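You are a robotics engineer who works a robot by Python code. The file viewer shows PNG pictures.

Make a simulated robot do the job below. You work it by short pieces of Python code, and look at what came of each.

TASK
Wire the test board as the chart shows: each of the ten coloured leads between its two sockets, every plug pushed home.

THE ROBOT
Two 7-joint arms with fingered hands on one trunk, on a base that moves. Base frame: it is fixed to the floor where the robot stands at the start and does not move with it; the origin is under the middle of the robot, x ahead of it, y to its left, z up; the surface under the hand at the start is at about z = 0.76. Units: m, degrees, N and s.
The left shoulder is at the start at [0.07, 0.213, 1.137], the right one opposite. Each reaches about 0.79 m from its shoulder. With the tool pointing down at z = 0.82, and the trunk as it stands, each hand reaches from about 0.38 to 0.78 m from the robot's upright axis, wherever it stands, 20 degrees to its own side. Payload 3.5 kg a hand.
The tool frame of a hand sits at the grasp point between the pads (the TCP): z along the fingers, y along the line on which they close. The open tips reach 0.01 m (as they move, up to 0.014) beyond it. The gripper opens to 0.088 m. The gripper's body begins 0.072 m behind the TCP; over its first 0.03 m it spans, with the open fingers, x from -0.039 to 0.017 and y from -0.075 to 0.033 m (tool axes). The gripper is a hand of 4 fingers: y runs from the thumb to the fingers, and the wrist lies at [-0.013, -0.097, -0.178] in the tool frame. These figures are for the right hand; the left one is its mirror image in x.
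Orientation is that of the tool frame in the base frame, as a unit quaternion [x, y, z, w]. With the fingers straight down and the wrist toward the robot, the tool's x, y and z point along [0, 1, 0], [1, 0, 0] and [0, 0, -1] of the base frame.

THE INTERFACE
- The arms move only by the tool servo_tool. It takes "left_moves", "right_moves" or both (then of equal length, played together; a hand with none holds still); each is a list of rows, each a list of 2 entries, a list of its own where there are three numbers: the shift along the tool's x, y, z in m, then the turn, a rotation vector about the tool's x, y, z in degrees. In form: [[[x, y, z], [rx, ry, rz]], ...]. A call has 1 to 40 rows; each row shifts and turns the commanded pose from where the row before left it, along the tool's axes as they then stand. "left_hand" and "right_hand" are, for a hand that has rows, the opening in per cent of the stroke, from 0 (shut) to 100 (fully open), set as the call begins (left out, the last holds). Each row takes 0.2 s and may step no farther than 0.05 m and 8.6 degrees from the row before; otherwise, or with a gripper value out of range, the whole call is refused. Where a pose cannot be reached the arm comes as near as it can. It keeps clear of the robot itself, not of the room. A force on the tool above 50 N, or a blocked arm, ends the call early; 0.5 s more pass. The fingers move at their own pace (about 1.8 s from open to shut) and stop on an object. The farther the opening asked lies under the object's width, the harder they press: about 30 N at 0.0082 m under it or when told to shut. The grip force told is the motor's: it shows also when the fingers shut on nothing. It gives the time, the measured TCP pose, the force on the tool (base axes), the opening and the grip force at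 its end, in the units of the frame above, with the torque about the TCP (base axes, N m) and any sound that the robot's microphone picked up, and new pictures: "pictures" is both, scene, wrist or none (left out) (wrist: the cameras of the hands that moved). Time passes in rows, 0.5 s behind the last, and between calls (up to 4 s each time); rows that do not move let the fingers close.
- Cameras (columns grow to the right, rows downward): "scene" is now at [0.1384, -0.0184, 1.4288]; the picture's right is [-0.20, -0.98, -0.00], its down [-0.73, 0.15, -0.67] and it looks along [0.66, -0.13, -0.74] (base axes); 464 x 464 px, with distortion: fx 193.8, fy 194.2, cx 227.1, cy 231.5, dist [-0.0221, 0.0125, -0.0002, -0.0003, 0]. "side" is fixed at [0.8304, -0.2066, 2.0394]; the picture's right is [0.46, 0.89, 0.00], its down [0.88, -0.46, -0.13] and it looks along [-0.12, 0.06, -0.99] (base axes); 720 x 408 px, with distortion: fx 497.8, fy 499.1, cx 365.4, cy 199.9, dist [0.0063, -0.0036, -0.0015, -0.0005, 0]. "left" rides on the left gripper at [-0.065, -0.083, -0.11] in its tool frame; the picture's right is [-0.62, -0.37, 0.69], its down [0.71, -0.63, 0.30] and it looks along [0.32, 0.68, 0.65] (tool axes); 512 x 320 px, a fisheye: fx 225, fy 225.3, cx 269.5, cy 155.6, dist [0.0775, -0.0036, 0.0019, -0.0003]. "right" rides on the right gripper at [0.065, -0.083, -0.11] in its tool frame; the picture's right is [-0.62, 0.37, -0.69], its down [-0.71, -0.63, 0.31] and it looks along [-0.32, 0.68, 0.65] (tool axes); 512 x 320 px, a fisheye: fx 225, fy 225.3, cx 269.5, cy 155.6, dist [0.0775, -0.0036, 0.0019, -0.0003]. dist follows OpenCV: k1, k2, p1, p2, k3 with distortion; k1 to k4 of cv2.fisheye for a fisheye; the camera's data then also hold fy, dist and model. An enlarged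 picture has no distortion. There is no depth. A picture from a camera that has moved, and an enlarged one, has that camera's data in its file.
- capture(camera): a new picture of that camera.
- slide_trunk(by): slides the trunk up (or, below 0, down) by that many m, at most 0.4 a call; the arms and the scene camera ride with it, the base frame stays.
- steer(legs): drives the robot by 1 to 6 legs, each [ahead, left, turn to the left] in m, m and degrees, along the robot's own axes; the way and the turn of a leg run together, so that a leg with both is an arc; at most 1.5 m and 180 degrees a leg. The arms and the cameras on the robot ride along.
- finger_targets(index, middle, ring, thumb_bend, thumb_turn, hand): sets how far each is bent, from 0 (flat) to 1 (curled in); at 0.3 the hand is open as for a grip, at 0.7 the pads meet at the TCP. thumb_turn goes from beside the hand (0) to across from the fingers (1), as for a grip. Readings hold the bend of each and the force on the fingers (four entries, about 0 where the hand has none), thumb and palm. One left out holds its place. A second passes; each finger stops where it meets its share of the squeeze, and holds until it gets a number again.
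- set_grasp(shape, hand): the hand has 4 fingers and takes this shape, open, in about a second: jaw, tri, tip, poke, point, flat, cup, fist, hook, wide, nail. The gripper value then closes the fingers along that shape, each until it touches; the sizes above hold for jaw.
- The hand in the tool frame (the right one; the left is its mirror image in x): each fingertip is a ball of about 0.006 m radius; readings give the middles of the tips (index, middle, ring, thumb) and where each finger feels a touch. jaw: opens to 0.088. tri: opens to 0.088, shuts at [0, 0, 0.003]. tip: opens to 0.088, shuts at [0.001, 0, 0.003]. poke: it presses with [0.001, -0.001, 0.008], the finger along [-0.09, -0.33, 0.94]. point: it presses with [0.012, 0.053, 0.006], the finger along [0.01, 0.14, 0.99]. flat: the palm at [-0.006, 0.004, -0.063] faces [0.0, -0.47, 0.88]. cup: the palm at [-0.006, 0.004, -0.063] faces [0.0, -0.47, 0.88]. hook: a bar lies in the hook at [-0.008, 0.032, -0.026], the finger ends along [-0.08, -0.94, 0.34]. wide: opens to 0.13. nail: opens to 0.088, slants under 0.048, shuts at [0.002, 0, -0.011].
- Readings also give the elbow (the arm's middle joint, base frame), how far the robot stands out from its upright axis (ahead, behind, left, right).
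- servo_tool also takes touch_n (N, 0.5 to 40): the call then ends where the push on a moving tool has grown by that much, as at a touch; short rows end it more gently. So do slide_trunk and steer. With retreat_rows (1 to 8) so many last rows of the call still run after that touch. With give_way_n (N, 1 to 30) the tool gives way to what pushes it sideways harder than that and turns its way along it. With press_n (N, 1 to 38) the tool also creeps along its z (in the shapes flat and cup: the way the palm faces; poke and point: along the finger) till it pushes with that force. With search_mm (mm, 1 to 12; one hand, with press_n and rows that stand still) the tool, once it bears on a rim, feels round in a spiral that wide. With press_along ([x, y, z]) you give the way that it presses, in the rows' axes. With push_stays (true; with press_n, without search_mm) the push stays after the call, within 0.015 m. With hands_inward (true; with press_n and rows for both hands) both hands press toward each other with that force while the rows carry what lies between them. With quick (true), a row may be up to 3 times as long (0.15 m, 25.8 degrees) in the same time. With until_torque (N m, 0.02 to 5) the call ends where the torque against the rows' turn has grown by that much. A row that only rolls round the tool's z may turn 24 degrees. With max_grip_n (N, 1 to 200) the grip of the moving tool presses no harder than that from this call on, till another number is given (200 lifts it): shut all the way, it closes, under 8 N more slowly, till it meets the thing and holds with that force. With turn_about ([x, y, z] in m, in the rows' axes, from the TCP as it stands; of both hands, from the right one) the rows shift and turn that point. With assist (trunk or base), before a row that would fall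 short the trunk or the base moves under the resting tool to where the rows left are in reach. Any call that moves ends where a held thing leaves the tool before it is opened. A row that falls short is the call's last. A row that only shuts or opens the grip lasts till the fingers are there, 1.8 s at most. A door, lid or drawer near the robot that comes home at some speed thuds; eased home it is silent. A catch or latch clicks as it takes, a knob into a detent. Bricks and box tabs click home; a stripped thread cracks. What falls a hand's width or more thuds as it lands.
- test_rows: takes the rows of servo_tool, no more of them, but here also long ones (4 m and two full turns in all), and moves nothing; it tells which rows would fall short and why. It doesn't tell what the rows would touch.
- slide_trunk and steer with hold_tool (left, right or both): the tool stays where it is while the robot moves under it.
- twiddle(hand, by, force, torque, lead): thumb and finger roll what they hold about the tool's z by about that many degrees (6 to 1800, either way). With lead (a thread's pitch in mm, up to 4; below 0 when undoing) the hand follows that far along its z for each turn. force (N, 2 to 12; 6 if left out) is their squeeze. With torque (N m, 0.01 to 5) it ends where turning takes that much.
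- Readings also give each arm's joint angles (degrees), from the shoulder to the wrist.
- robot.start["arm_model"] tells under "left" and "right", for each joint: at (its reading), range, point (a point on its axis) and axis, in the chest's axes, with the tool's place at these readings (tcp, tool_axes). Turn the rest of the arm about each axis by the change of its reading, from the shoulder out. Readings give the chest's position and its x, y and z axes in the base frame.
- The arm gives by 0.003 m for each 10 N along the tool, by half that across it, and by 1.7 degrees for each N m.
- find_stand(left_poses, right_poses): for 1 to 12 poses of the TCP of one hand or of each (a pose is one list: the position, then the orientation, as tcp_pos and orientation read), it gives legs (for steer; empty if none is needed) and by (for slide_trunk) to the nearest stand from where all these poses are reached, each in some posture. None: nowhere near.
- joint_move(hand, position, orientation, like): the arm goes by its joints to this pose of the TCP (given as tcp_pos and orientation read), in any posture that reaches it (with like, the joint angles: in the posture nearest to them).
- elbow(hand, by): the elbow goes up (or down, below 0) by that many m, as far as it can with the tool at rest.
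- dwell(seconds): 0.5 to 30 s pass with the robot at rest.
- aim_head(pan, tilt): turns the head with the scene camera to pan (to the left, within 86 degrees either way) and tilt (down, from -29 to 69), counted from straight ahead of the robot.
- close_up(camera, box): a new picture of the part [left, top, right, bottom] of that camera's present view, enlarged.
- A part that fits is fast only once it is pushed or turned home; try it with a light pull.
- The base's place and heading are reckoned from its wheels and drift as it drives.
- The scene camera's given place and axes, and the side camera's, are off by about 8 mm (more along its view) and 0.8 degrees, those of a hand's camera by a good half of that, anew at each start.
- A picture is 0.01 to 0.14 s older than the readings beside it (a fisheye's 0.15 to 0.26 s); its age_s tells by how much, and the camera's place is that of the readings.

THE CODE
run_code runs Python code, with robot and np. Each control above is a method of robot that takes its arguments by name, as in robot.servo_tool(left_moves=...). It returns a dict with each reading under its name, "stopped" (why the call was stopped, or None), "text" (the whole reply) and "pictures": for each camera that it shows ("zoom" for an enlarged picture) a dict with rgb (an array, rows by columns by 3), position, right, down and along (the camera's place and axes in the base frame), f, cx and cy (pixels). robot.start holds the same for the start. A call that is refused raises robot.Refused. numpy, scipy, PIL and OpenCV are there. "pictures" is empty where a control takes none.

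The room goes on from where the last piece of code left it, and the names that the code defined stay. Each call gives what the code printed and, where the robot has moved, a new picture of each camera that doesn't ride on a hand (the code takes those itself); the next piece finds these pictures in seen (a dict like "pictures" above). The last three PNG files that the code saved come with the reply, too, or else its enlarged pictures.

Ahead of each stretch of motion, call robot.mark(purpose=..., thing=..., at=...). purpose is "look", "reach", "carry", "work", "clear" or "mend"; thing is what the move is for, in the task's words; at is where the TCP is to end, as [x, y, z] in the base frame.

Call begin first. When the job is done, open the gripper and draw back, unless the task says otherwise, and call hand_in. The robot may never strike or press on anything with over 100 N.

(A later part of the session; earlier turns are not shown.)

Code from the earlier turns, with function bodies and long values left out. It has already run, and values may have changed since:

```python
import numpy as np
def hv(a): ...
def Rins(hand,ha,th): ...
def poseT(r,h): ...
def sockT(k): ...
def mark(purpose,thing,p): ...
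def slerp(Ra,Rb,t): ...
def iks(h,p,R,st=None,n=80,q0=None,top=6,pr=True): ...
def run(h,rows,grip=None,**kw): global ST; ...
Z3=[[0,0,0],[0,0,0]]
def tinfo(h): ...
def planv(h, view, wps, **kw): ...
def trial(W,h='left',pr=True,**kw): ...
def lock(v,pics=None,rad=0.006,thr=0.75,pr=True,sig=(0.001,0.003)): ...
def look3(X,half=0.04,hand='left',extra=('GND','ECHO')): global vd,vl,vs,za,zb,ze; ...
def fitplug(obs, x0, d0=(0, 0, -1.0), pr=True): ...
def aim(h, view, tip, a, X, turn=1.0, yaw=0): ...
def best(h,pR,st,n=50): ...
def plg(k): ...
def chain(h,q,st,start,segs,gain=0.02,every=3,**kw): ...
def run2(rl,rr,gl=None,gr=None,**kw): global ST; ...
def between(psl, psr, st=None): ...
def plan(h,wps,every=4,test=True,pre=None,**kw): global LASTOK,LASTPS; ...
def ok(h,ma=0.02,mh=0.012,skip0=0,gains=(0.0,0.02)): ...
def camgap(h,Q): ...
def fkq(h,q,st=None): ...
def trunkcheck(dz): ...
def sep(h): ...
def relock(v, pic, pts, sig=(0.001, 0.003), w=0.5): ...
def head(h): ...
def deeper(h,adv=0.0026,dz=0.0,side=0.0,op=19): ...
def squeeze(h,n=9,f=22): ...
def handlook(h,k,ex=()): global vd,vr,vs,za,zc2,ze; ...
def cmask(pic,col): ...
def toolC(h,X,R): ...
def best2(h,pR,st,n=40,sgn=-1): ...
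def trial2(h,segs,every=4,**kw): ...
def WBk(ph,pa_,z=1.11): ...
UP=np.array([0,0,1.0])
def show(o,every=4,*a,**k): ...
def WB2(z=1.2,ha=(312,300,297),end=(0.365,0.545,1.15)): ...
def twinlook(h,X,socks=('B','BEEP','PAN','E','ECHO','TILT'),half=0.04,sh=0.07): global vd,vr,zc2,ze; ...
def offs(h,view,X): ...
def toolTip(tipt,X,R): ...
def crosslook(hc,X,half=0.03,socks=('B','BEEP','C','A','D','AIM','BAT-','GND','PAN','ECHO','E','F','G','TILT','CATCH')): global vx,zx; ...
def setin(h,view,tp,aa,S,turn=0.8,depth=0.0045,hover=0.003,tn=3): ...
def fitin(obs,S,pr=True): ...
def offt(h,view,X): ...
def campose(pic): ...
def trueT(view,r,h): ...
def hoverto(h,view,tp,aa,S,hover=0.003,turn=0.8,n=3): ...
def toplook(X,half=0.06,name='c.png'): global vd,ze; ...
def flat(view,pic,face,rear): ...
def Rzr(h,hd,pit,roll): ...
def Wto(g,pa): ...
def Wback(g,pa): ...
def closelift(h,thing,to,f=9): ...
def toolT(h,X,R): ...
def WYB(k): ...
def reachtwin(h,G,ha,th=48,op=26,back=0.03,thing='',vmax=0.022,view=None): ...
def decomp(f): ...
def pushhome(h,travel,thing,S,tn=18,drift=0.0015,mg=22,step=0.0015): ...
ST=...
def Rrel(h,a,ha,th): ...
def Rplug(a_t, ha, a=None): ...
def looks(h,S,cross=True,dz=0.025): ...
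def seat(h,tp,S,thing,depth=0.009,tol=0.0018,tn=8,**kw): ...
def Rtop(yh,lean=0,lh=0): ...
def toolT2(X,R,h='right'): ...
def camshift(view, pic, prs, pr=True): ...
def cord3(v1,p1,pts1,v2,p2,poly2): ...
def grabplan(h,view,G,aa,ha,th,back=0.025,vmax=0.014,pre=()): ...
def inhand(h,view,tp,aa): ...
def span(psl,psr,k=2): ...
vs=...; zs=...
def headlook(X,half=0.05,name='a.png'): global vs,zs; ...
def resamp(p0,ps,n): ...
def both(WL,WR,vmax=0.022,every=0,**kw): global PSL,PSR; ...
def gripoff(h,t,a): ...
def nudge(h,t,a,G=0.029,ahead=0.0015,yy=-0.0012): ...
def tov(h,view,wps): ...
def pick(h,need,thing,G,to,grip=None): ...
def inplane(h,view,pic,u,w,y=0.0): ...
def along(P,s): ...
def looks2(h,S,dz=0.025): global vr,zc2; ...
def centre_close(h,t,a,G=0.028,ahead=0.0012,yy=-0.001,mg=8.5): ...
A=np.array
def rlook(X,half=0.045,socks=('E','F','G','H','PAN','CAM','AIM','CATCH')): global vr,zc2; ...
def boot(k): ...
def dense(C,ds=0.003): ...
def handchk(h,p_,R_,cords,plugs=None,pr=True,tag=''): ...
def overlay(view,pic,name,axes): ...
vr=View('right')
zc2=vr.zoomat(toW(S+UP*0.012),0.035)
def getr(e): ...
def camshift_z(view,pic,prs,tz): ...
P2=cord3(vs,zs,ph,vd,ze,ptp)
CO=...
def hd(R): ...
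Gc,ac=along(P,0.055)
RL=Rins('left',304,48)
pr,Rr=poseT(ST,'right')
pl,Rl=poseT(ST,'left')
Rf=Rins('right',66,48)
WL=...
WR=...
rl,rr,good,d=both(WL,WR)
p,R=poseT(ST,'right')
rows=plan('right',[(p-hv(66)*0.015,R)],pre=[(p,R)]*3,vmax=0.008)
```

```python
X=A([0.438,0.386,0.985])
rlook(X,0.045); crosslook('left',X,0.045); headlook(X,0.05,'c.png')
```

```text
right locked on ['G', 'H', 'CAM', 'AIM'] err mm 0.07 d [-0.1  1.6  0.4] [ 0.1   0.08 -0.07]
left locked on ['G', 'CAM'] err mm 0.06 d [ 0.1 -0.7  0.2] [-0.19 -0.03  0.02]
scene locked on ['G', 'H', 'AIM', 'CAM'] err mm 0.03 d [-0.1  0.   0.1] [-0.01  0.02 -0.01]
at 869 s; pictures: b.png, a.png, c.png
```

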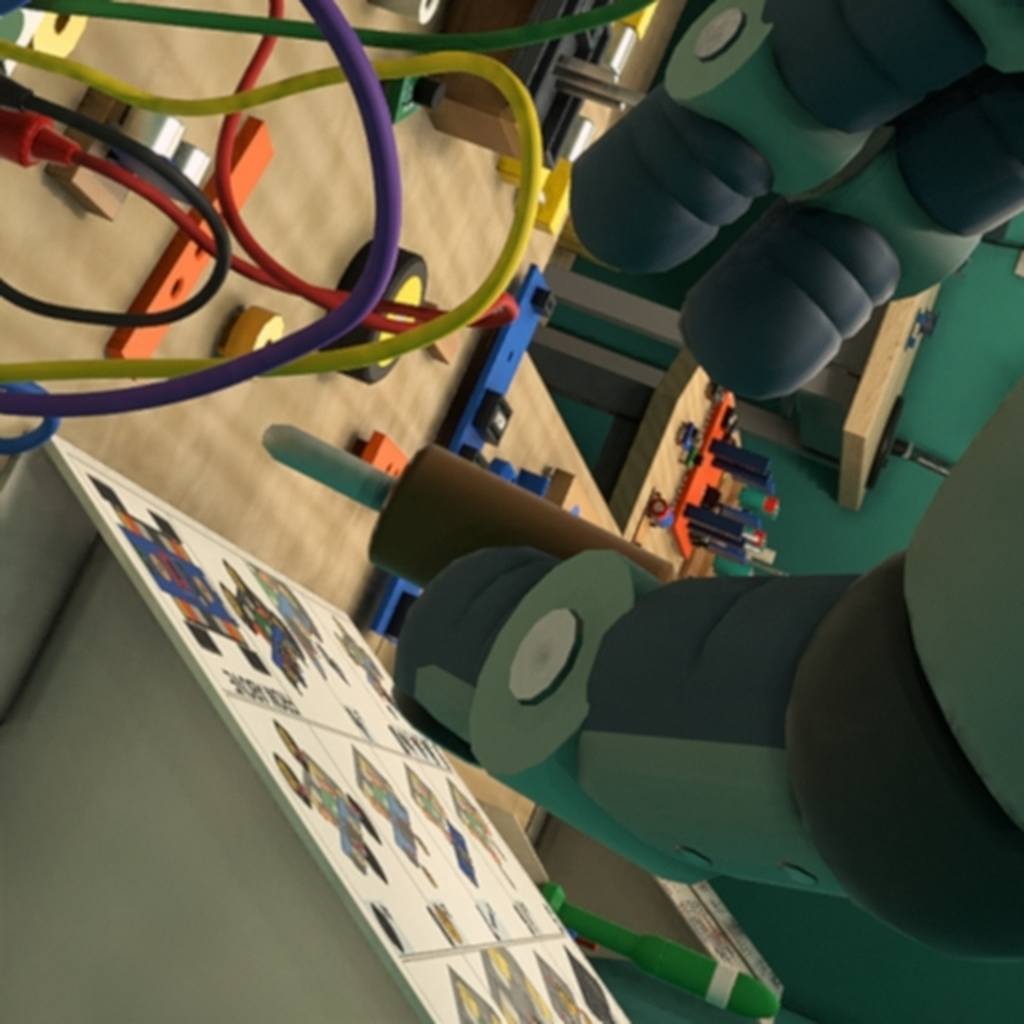

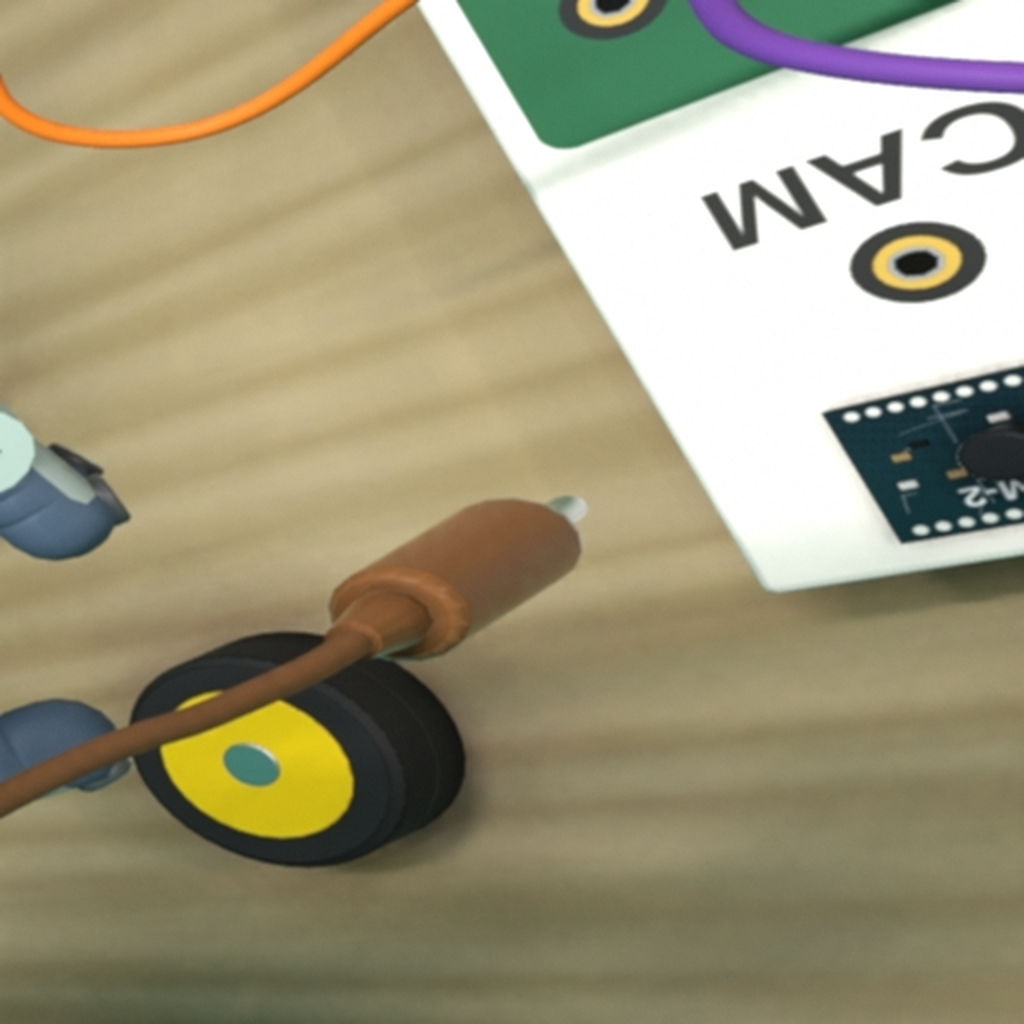

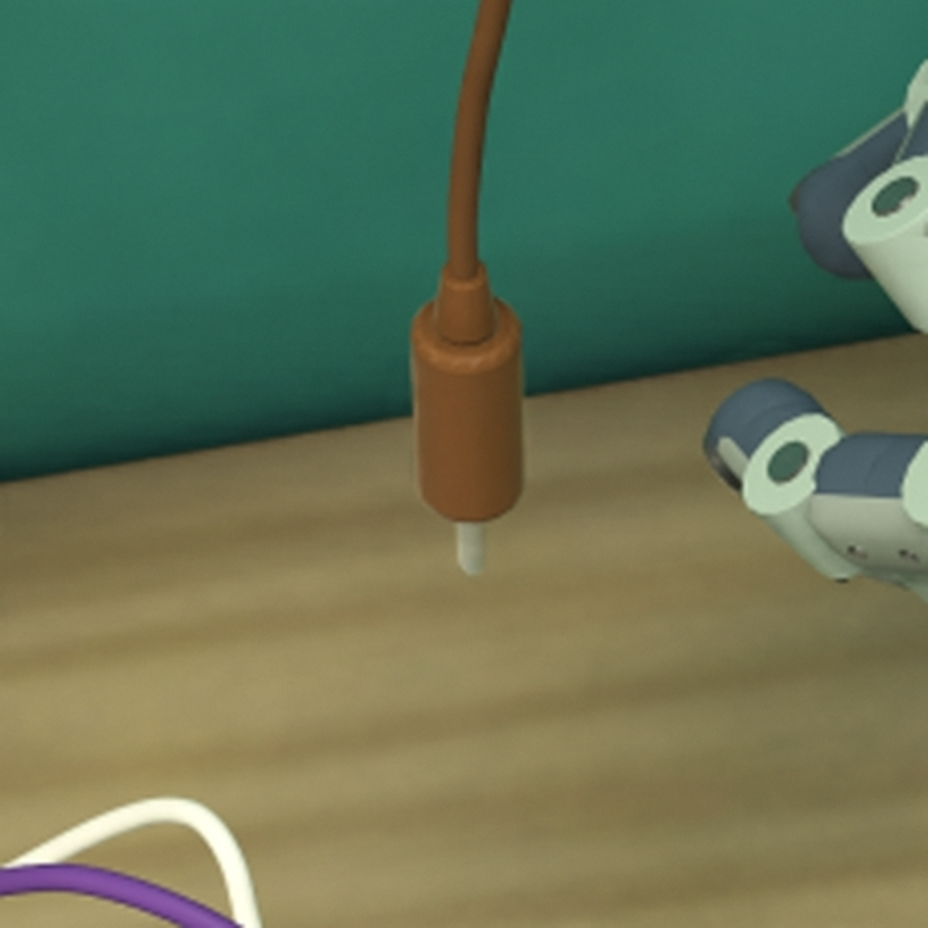

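```python
tp,aa=fitplug([(vs,zs,'tip',472,573),(vs,zs,'boot',463,272),(vs,zs,'rear',466,333),(vr,zc2,'tip',266,437),(vr,zc2,'face',408,503),(vx,zx,'tip',580,503),(vx,zx,'boot',356,642),(vx,zx,'rear',400,612)],A([0.438,0.386,0.96]))
overlay(vr,zc2,'b.png',[(tp,aa,(255,0,0))])
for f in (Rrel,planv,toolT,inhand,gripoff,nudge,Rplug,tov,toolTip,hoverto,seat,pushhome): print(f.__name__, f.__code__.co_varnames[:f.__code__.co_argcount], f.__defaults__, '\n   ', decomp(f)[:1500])
```

```text
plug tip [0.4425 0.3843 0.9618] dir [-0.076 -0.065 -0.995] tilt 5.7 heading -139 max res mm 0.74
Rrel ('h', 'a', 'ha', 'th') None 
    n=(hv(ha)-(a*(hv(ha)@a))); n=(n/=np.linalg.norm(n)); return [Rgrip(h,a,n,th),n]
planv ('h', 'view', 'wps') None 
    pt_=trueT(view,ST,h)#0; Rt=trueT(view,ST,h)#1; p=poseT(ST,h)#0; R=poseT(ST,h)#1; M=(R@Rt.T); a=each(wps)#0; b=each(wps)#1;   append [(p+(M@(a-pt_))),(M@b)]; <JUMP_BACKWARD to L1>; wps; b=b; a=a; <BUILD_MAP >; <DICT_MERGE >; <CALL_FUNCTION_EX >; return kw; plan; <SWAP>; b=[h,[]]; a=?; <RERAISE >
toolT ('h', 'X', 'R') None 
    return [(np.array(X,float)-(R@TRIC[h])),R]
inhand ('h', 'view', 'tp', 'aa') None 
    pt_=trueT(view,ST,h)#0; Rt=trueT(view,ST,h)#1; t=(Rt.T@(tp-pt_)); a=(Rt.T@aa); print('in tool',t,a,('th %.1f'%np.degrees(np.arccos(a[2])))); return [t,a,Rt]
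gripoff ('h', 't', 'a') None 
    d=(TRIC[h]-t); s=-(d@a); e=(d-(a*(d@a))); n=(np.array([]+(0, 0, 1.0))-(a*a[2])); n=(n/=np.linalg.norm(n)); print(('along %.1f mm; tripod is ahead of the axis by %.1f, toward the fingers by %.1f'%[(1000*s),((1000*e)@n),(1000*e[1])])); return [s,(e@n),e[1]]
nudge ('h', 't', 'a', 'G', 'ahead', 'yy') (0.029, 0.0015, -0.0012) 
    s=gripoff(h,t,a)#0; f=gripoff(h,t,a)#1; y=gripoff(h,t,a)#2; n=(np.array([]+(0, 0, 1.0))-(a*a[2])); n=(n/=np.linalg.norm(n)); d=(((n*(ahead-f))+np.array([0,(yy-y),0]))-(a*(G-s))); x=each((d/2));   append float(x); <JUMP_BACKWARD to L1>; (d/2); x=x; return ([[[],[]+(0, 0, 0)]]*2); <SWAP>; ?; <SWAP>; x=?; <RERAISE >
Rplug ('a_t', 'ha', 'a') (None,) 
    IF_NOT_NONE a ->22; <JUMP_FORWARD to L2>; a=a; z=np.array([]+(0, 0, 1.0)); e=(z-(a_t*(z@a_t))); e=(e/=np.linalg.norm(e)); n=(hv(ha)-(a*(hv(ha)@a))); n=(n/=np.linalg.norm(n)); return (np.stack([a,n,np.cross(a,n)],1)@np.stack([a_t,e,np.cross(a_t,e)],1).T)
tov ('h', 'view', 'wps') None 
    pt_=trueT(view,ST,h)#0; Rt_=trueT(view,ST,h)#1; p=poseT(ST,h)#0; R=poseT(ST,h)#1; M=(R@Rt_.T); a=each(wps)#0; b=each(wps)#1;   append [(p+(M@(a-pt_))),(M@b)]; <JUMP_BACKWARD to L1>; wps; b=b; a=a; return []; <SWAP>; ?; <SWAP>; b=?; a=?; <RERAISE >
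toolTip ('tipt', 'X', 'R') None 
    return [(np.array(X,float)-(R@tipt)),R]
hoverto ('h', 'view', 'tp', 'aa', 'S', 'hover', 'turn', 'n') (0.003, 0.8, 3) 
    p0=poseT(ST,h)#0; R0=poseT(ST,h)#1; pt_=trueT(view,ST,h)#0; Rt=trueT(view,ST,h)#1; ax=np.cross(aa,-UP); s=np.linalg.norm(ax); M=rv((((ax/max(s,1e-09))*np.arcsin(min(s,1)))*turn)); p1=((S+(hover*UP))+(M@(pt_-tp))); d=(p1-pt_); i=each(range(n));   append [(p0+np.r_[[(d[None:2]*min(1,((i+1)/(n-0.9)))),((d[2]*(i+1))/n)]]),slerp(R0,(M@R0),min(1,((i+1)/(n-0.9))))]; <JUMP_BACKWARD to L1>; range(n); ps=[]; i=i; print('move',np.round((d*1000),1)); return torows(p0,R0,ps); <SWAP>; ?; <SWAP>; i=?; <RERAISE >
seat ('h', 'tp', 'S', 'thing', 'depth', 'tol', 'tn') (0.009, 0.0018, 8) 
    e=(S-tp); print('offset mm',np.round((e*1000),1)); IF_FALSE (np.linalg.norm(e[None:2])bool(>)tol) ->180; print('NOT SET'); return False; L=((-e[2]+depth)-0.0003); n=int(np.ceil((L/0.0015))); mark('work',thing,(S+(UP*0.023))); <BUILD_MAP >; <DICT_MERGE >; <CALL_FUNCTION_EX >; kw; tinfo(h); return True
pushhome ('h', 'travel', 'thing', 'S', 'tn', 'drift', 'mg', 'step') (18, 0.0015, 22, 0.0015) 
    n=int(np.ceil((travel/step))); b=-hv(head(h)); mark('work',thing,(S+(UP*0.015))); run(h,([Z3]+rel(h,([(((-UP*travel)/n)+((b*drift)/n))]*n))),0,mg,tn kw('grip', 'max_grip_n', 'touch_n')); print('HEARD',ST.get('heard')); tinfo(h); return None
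at 869 s; pictures: b.png
```

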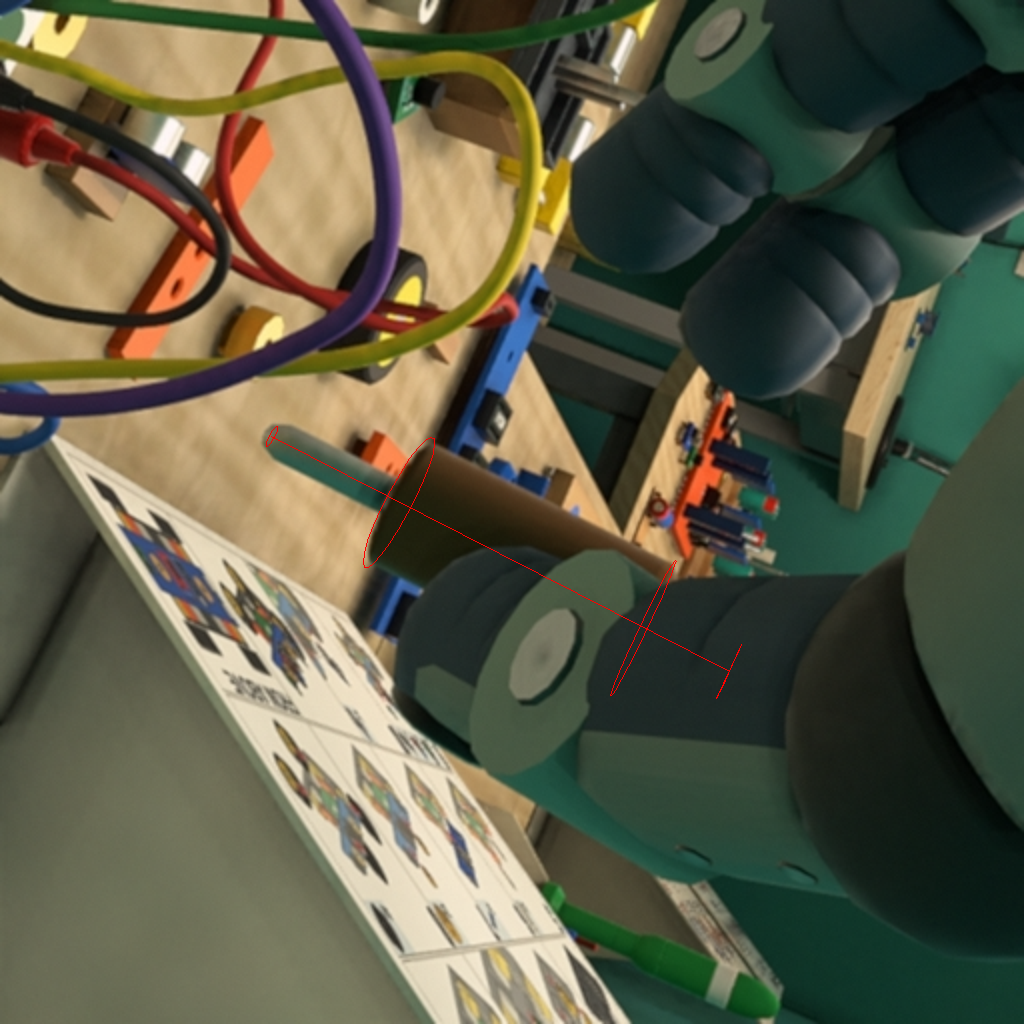

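```python
CP=A(P2); SG=sockT('G')
cords={'orange':CO,'purple':CP}
for ha in (70,80,90,100,110,120):
  for th in (50,):
    R=Rins('right',ha,th); p,_=toolT('right',SG+UP*0.0145,R)
    handchk('right',p,R,cords,tag='G ha %d th %d:'%(ha,th))
    iks('right',p,R,top=1)
```

```text
G ha 70 th 50: CATCH 5 | F 10 | orange -8 at [0.363 0.312 0.892] (tool [-0.03  -0.005 -0.088]) len 33
  ik [ 82  39  58  66  37 -67 135] jm 37 cl 0.105 chart self 0.13 [0.22 0.15 1.13]
G ha 80 th 50: CATCH 10 | F 12 | orange -4 at [0.365 0.314 0.891] (tool [-0.03   0.003 -0.085]) len 24
  ik [ 86  30  43  60  26 -78 136] jm 36 cl 0.093 chart self 0.11 [0.25 0.19 1.14]
G ha 90 th 50: F 13 | orange 1 at [0.369 0.32  0.887] (tool [-0.032  0.007 -0.076]) len 0
  ik [ 86  23  33  52  16 -88 138] jm 27 cl 0.080 chart self 0.10 [0.26 0.22 1.14]
G ha 100 th 50: orange -4 at [0.369 0.32  0.887] (tool [-0.033  0.014 -0.075]) len 18
  ik [ 84  17  26  43  -2 -96 147] jm 19 cl 0.065 chart self 0.09 [0.27 0.24 1.12]
G ha 110 th 50: F 14 | orange -4 at [0.371 0.323 0.886] (tool [-0.035  0.018 -0.07 ]) len 18
  ik [  80   10   20   31    1 -105  138] jm 10 cl 0.041 chart self 0.07 [0.27 0.28 1.1 ]
G ha 120 th 50: F 12 | orange -0 at [0.371 0.323 0.886] (tool [-0.038  0.024 -0.068]) len 3
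no IK
at 869 s; pictures: none, as the robot has not moved
```

```python
Rg,n=Rrel('right',aa,74,52)
Gp=tp-aa*0.028
W=[toolT('right',Gp-n*0.018+UP*0.001,Rg),toolT('right',Gp+n*0.0029,Rg)]
rows=planv('right',vr,W,vmax=0.012)
if LASTOK and ok('right'):
    mark('reach','brown plug',Gp)
    run('right',rows+[Z3]*2,28); tinfo('right')
    rlook(Gp,0.035); crosslook('left',Gp,0.035); headlook(Gp,0.04,'c.png')
```

```text
gain 0.0 arm 0.093 wallB @5 hand 0.093 wallB @5 maxerr 0.000 end q [  99   31   41   55  -42  -91 -141]
   0 [0.435 0.347 0.998] q [ 107   36   28   64  -49  -81 -140] e 0.000 arm 0.124 wallB hand 0.123 wallB self 0.13
   4 [0.442 0.382 0.992] q [  99   31   41   55  -43  -91 -141] e 0.000 arm 0.094 wallB hand 0.094 wallB self 0.12
   5 [0.443 0.385 0.991] q [  99   31   41   55  -43  -91 -140] e 0.000 arm 0.093 wallB hand 0.093 wallB self 0.12
gain 0.02 arm 0.093 wallB @5 hand 0.093 wallB @5 maxerr 0.000 end q [  99   31   41   55  -43  -91 -140]
6 rows: every row is in reach
right stop: None T [0.4438 0.3854 0.9899] F [-0.5579 -0.2209  0.5   ] w 0.0225 grip 0.0 q [ 100   31   40   57  -43  -90 -141] el [0.24 0.18 1.2 ] zc 1.1808
    {'left_mean force': [0.05, -0.11, -0.04], 'right_mean force': [0.26, 0.23, -0.15], "right joints allow a turn about the tool's z of": [360.0, -50.0]}
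  pinch [0.4447 0.3882 0.9872] ff [0.0, 0.1, 0.1, 0.0, 0.0, 0.0] tips [0.0069, 0.018, 0.0044] [-0.0006, -0.0185, 0.0028] touch None depth None
right locked on ['G', 'H', 'CAM', 'AIM'] err mm 0.08 d [1.4 1.7 1.6] [ 0.19 -0.06 -0.11]
left locked on ['G'] err mm 0.02 d [ 0.1 -0.7  0.2] [-0.18 -0.02  0.04]
scene locked on ['G', 'H', 'AIM', 'CAM'] err mm 0.03 d [-0.1  0.   0. ] [-0.01  0.01 -0.01]
at 871 s; pictures: scene, side, b.png, a.png, c.png
```

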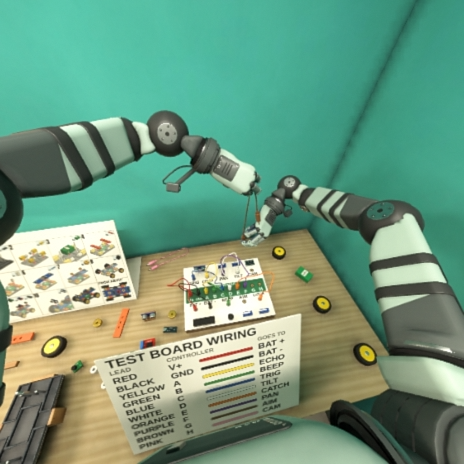

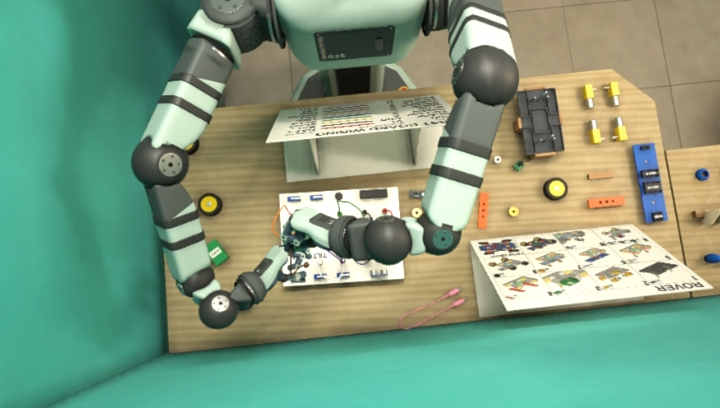

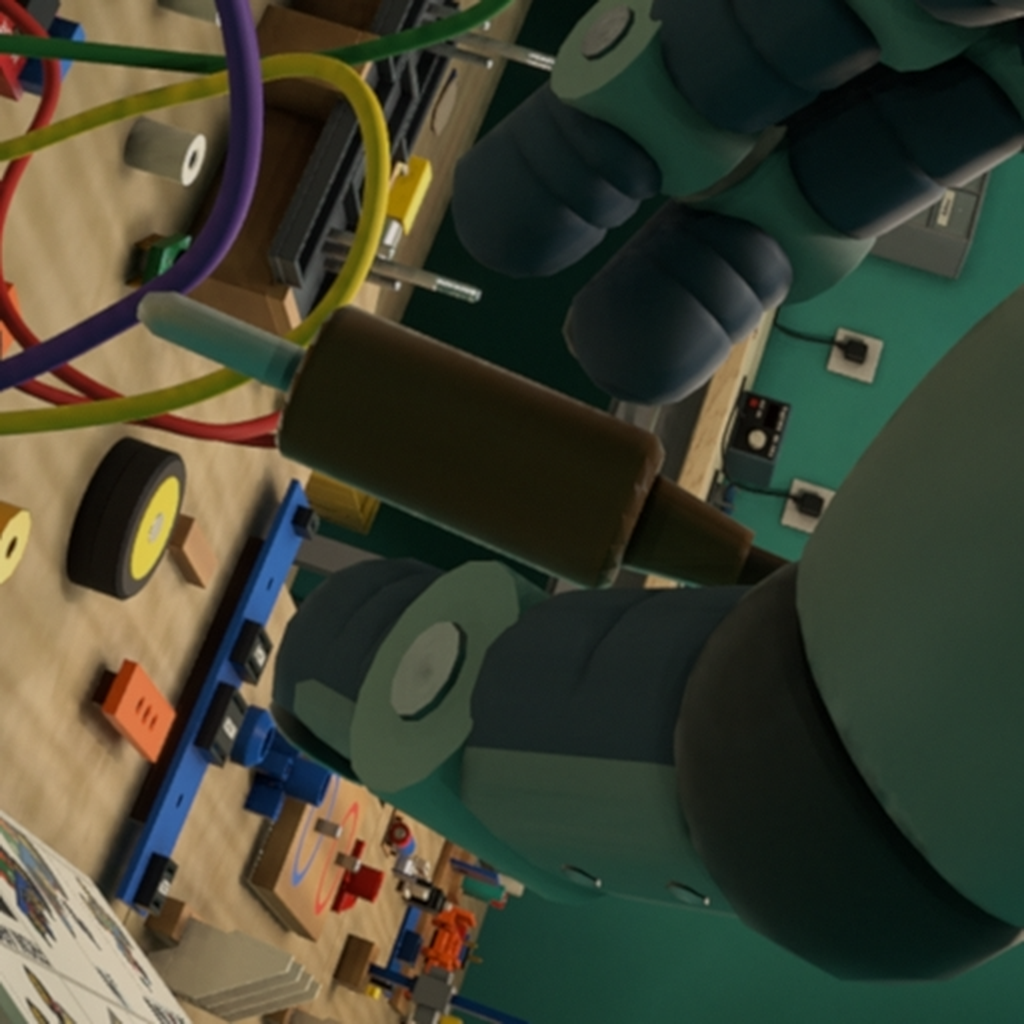

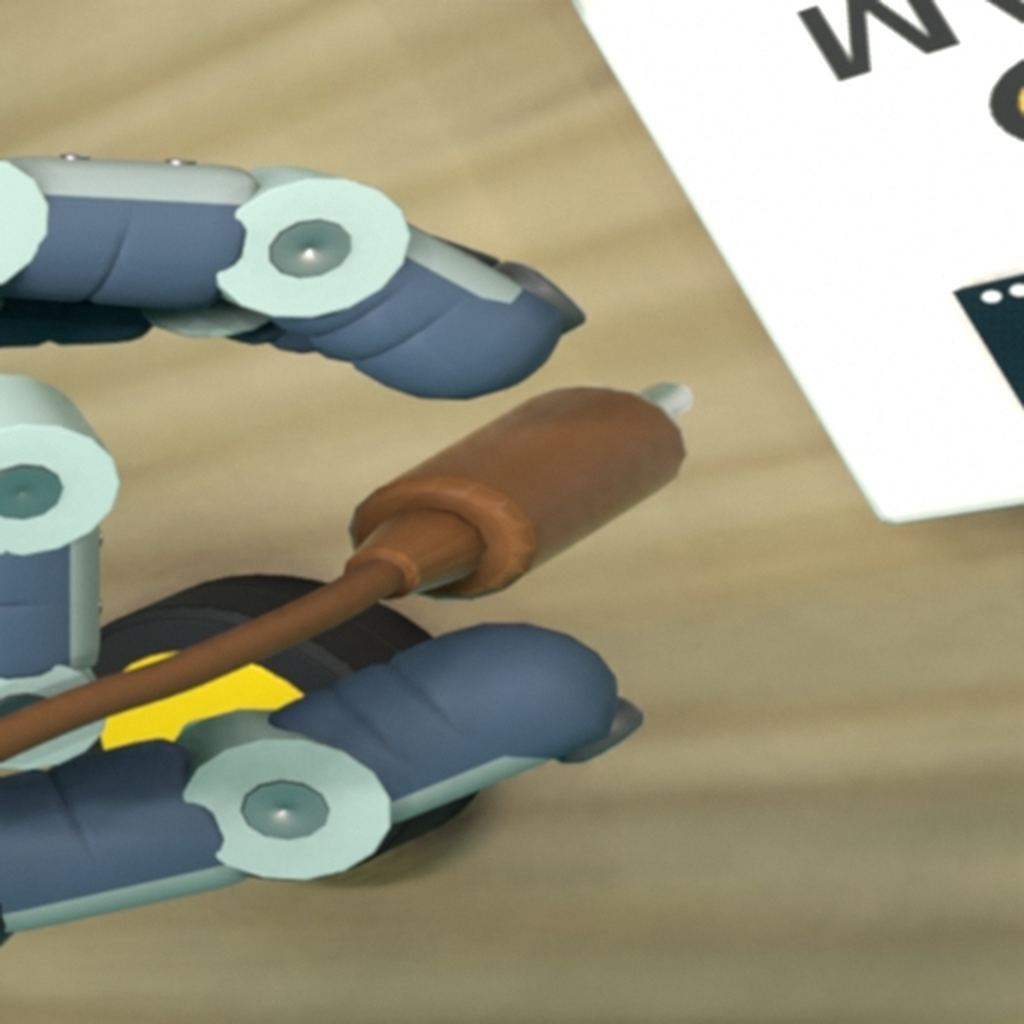

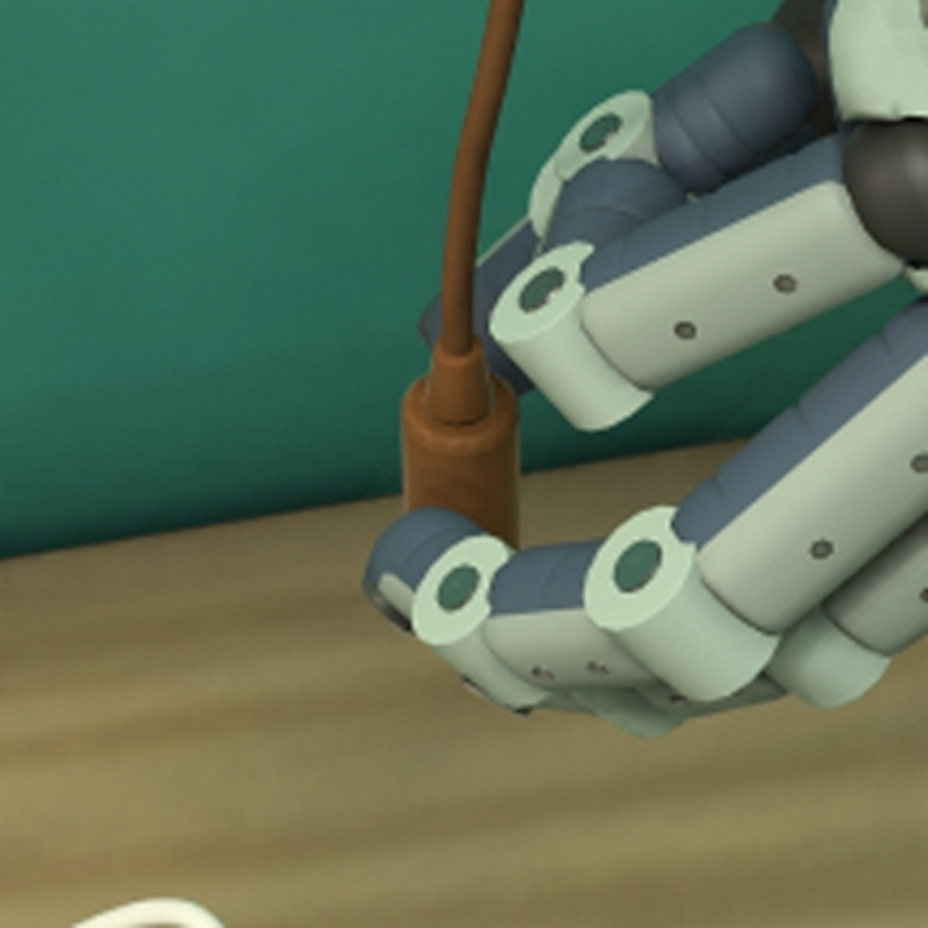

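```python
tp,aa=fitplug([(vs,zs,'boot',457,350),(vs,zs,'rear',460,412),(vr,zc2,'tip',141,305),(vr,zc2,'face',308,378),(vr,zc2,'rear',632,516),(vr,zc2,'boot',744,560),(vx,zx,'tip',685,393),(vx,zx,'boot',382,574),(vx,zx,'rear',442,536)],tp)
t,a,Rt=inhand('right',vr,tp,aa); gripoff('right',t,a)
overlay(vr,zc2,'b.png',[(tp,aa,(255,0,0))])
```

```text
plug tip [0.4421 0.3871 0.9612] dir [-0.067 -0.055 -0.996] tilt 5.0 heading -141 max res mm 0.66
in tool [ 0.0213 -0.0001  0.0213] [ 0.784  -0.0104  0.6207] th 51.6
along 28.5 mm; tripod is ahead of the axis by -0.8, toward the fingers by -0.5
at 871 s; pictures: b.png
```

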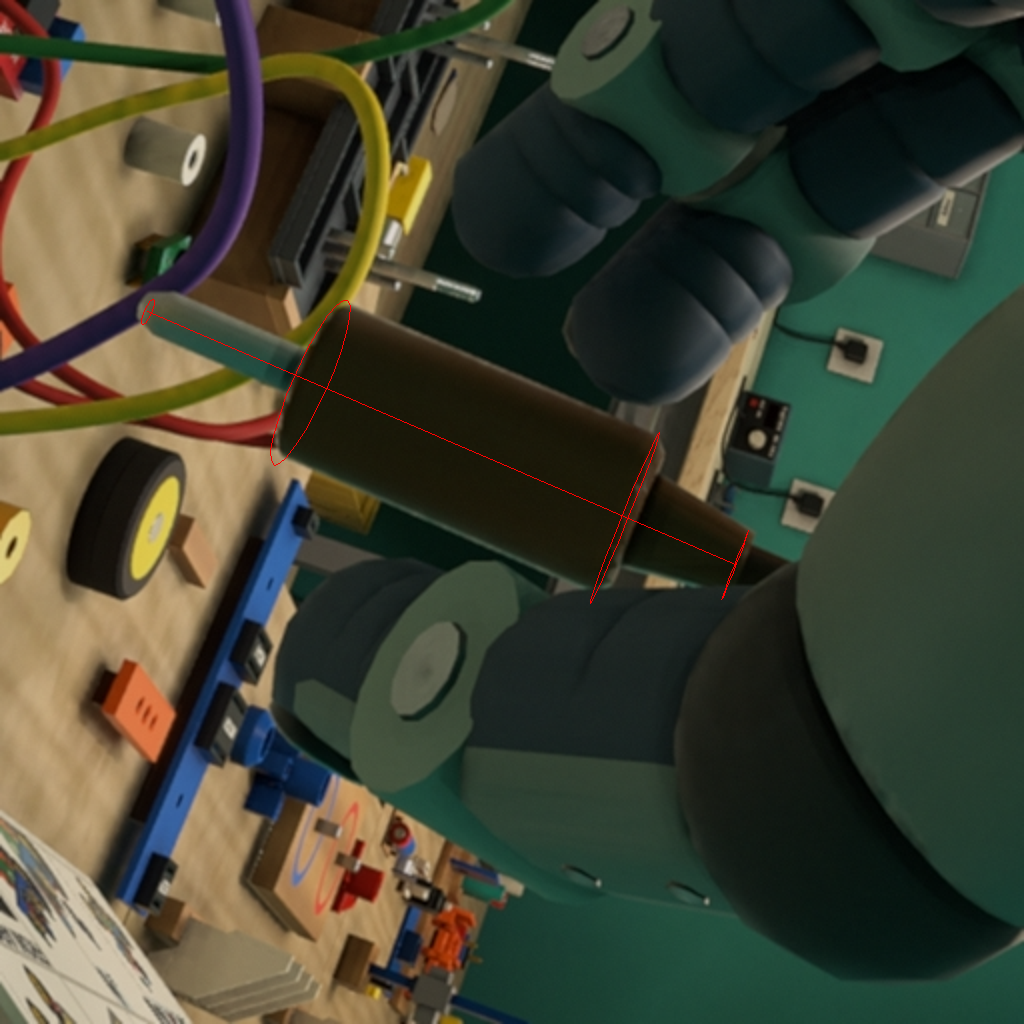

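```python
rows=nudge('right',t,a,0.028,0.003,-0.0003); print(rows)
run('right',rows+[Z3]*2,28); tinfo('right')
rlook(Gp,0.035); crosslook('left',Gp,0.035); headlook(Gp,0.04,'c.png')
```

```text
along 28.5 mm; tripod is ahead of the axis by -0.8, toward the fingers by -0.5
[[[-0.0009883787084421628, 0.00011419052887905439, 0.0016599768774543657], [0, 0, 0]], [[-0.0009883787084421628, 0.00011419052887905439, 0.0016599768774543657], [0, 0, 0]]]
right stop: None T [0.4434 0.3886 0.9889] F [ 0.2808  0.649  -0.2   ] w 0.0225 grip 0.1 q [ 100   31   40   57  -43  -90 -141] el [0.24 0.18 1.2 ] zc 1.1808
    {'left_mean force': [-0.16, 0.34, 0.49], 'right_mean force': [0.48, -0.04, -0.14], "right joints allow a turn about the tool's z of": [260.0, -50.0]}
  pinch [0.4443 0.3914 0.9862] ff [0.0, 0.1, 0.0, 0.1, 0.0, 0.0] tips [0.0069, 0.018, 0.0044] [-0.0006, -0.0185, 0.0028] touch None depth None
right locked on ['G', 'H', 'CAM', 'AIM'] err mm 0.03 d [0.3 1.5 0.2] [ 0.07 -0.04 -0.07]
left locked on ['G'] err mm 0.02 d [ 0.1 -0.7  0.2] [-0.17 -0.02  0.04]
scene locked on ['G', 'H', 'AIM', 'CAM'] err mm 0.03 d [-0.1  0.   0. ] [-0.01  0.02 -0.01]
at 872 s; pictures: scene, side, b.png, a.png, c.png
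```

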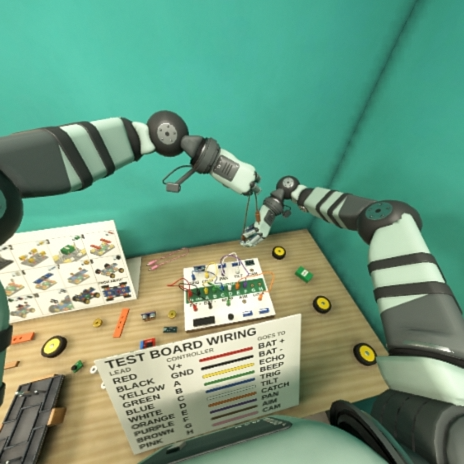

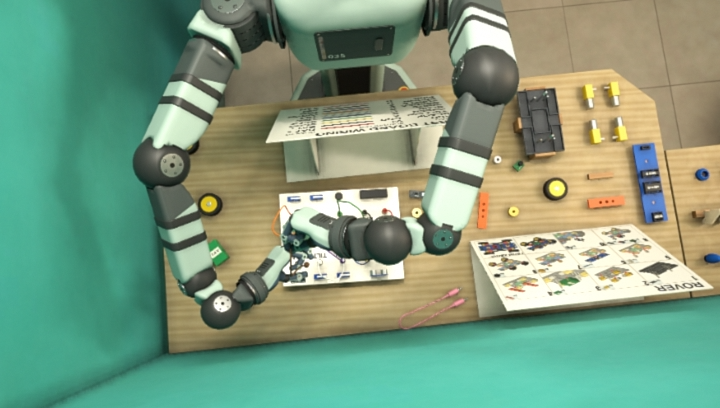

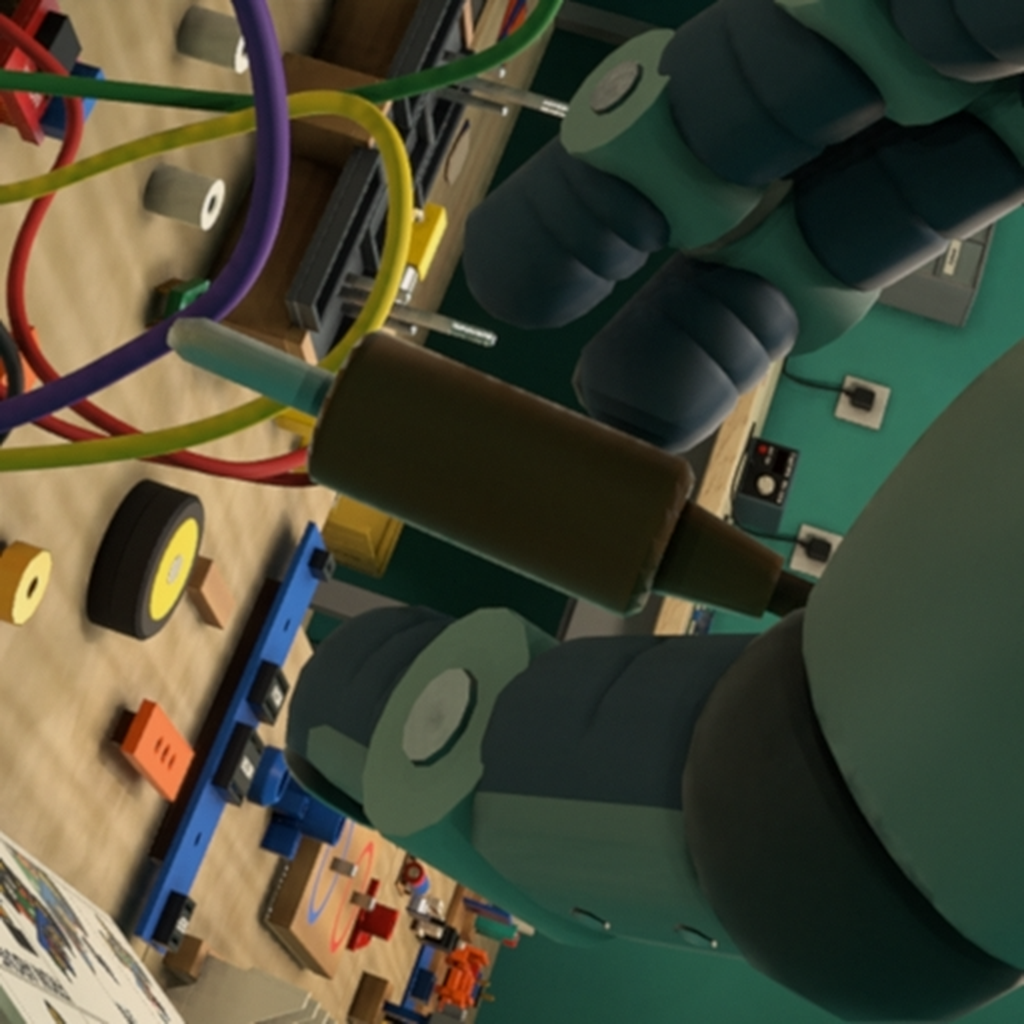

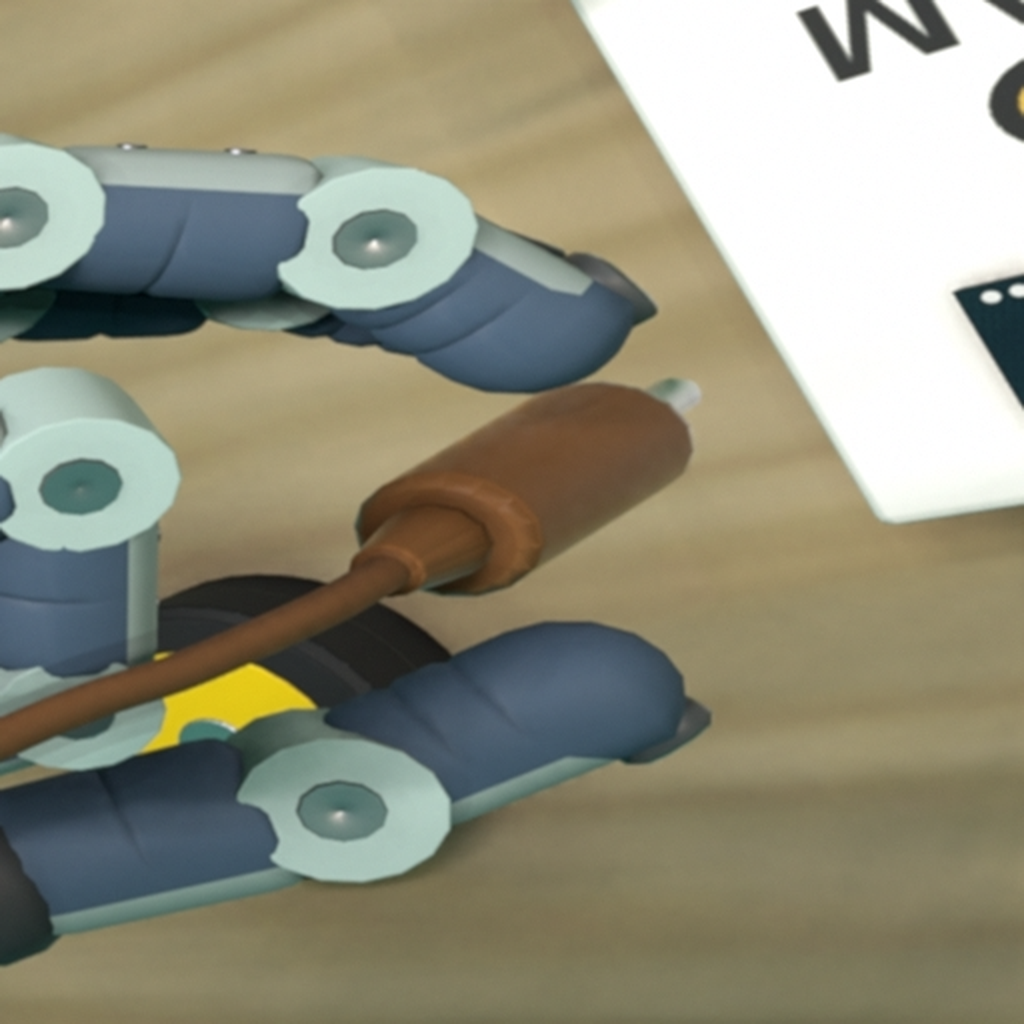

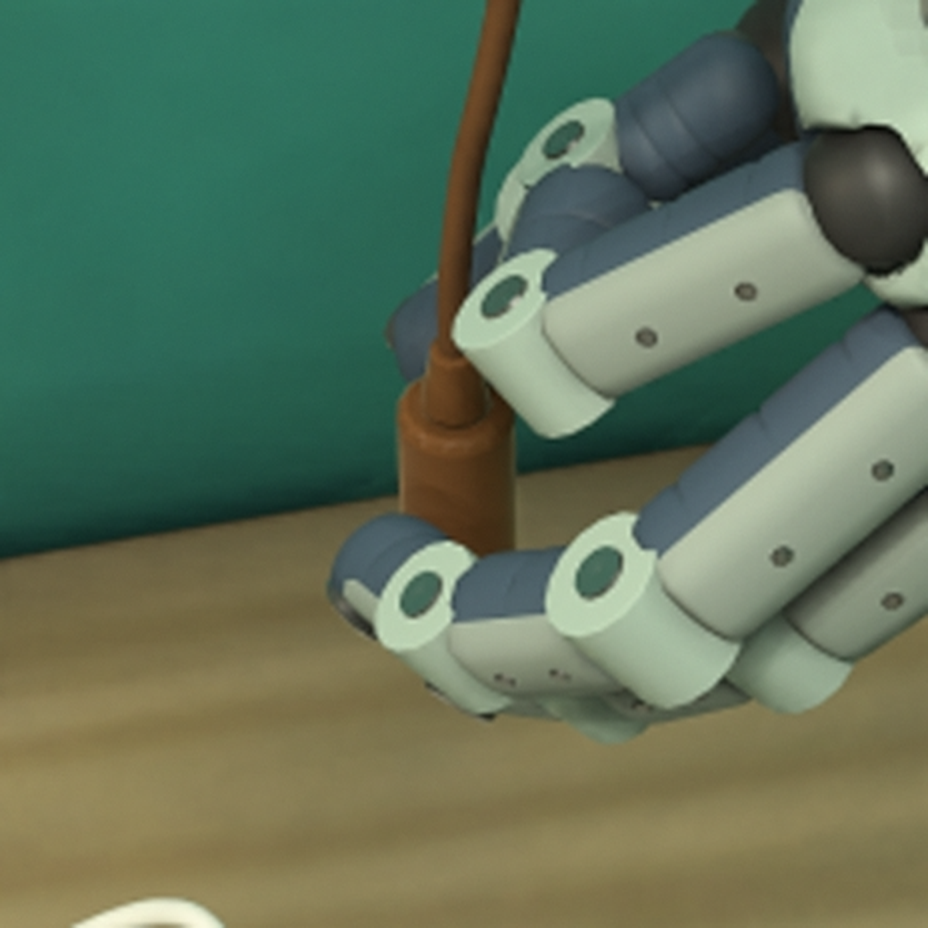

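```python
tp,aa=fitplug([(vs,zs,'boot',453,352),(vs,zs,'rear',456,415),(vr,zc2,'tip',170,331),(vr,zc2,'face',338,405),(vr,zc2,'rear',664,543),(vr,zc2,'boot',773,587),(vx,zx,'tip',694,388),(vx,zx,'boot',386,570),(vx,zx,'rear',449,532)],tp)
t,a,Rt=inhand('right',vr,tp,aa); s_,f_,y_=gripoff('right',t,a)
if 0.0022<f_<0.0045 and abs(y_)<0.0015:
    run('right',[Z3]*7,0,max_grip_n=8.5); tinfo('right')
    rlook(Gp,0.035); crosslook('left',Gp,0.035); headlook(Gp,0.04,'c.png')
```

```text
plug tip [0.4418 0.388  0.9615] dir [-0.067 -0.049 -0.997] tilt 4.8 heading -144 max res mm 0.75
in tool [0.0223 0.0002 0.0188] [ 0.7792 -0.008   0.6267] th 51.2
along 27.7 mm; tripod is ahead of the axis by 1.9, toward the fingers by -0.8
at 872 s; pictures: none, as the robot has not moved
```

```python
p0,R0=poseT(ST,'right')
rows=nudge('right',t,a,0.028,0.0032,-0.0003)
run('right',rows+[Z3],28)
p1,R1=poseT(ST,'right'); t2=t-R0.T@(p1-p0); s_,f_,y_=gripoff('right',t2,a)
if 0.0024<f_<0.0048 and abs(y_)<0.0016:
    run('right',[Z3]*7,0,max_grip_n=8.5); tinfo('right')
rlook(Gp,0.035); crosslook('left',Gp,0.035); headlook(Gp,0.04,'c.png')
```

```text
along 27.7 mm; tripod is ahead of the axis by 1.9, toward the fingers by -0.8
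right stop: None T [0.4435 0.3897 0.9893] F [0.6334 0.5734 0.5   ] w 0.0225 grip 0.1 q [ 100   31   40   57  -43  -89 -141] el [0.24 0.18 1.21] zc 1.1809
    {"right joints allow a turn about the tool's z of": [260.0, -50.0]}
along 28.1 mm; tripod is ahead of the axis by 3.0, toward the fingers by -0.5
right stop: None T [0.4436 0.3897 0.9892] F [ 0.186   0.0736 -0.4   ] w 0.003 grip 8.2 q [ 100   31   40   57  -43  -89 -141] el [0.24 0.18 1.2 ] zc 1.1808
    {'left_mean force': [0.1, -0.11, -0.04], 'right_mean force': [0.27, -0.11, 0.17], 'right_touch': [[0.0069, 0.004, 0.0048], [-0.0064, 0.0045, 0.0003], None, [0.0006, -0.006, 0.0031]], "right joints allow a turn about the tool's z of": [260.0, -50.0]}
  pinch [0.4445 0.3925 0.9865] ff [5.3, 2.9, 0.0, 0.0, 8.2, 0.0] tips [0.0078, 0.0079, 0.0043] [-0.0012, -0.01, 0.0031] touch [[0.0069, 0.004, 0.0048], [-0.0064, 0.0045, 0.0003], None, [0.0006, -0.006, 0.0031]] depth [0.0081, -0.0048, None, 0.0029]
right locked on ['G', 'H', 'CAM', 'AIM'] err mm 0.05 d [0.9 0.5 0.3] [ 0.07 -0.04 -0.06]
left locked on ['G'] err mm 0.02 d [ 0.1 -0.7  0.2] [-0.18 -0.01  0.04]
scene locked on ['G', 'H', 'AIM', 'CAM'] err mm 0.03 d [-0.1  0.   0. ] [-0.01  0.02 -0.01]
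at 875 s; pictures: scene, side, b.png, a.png, c.png
```

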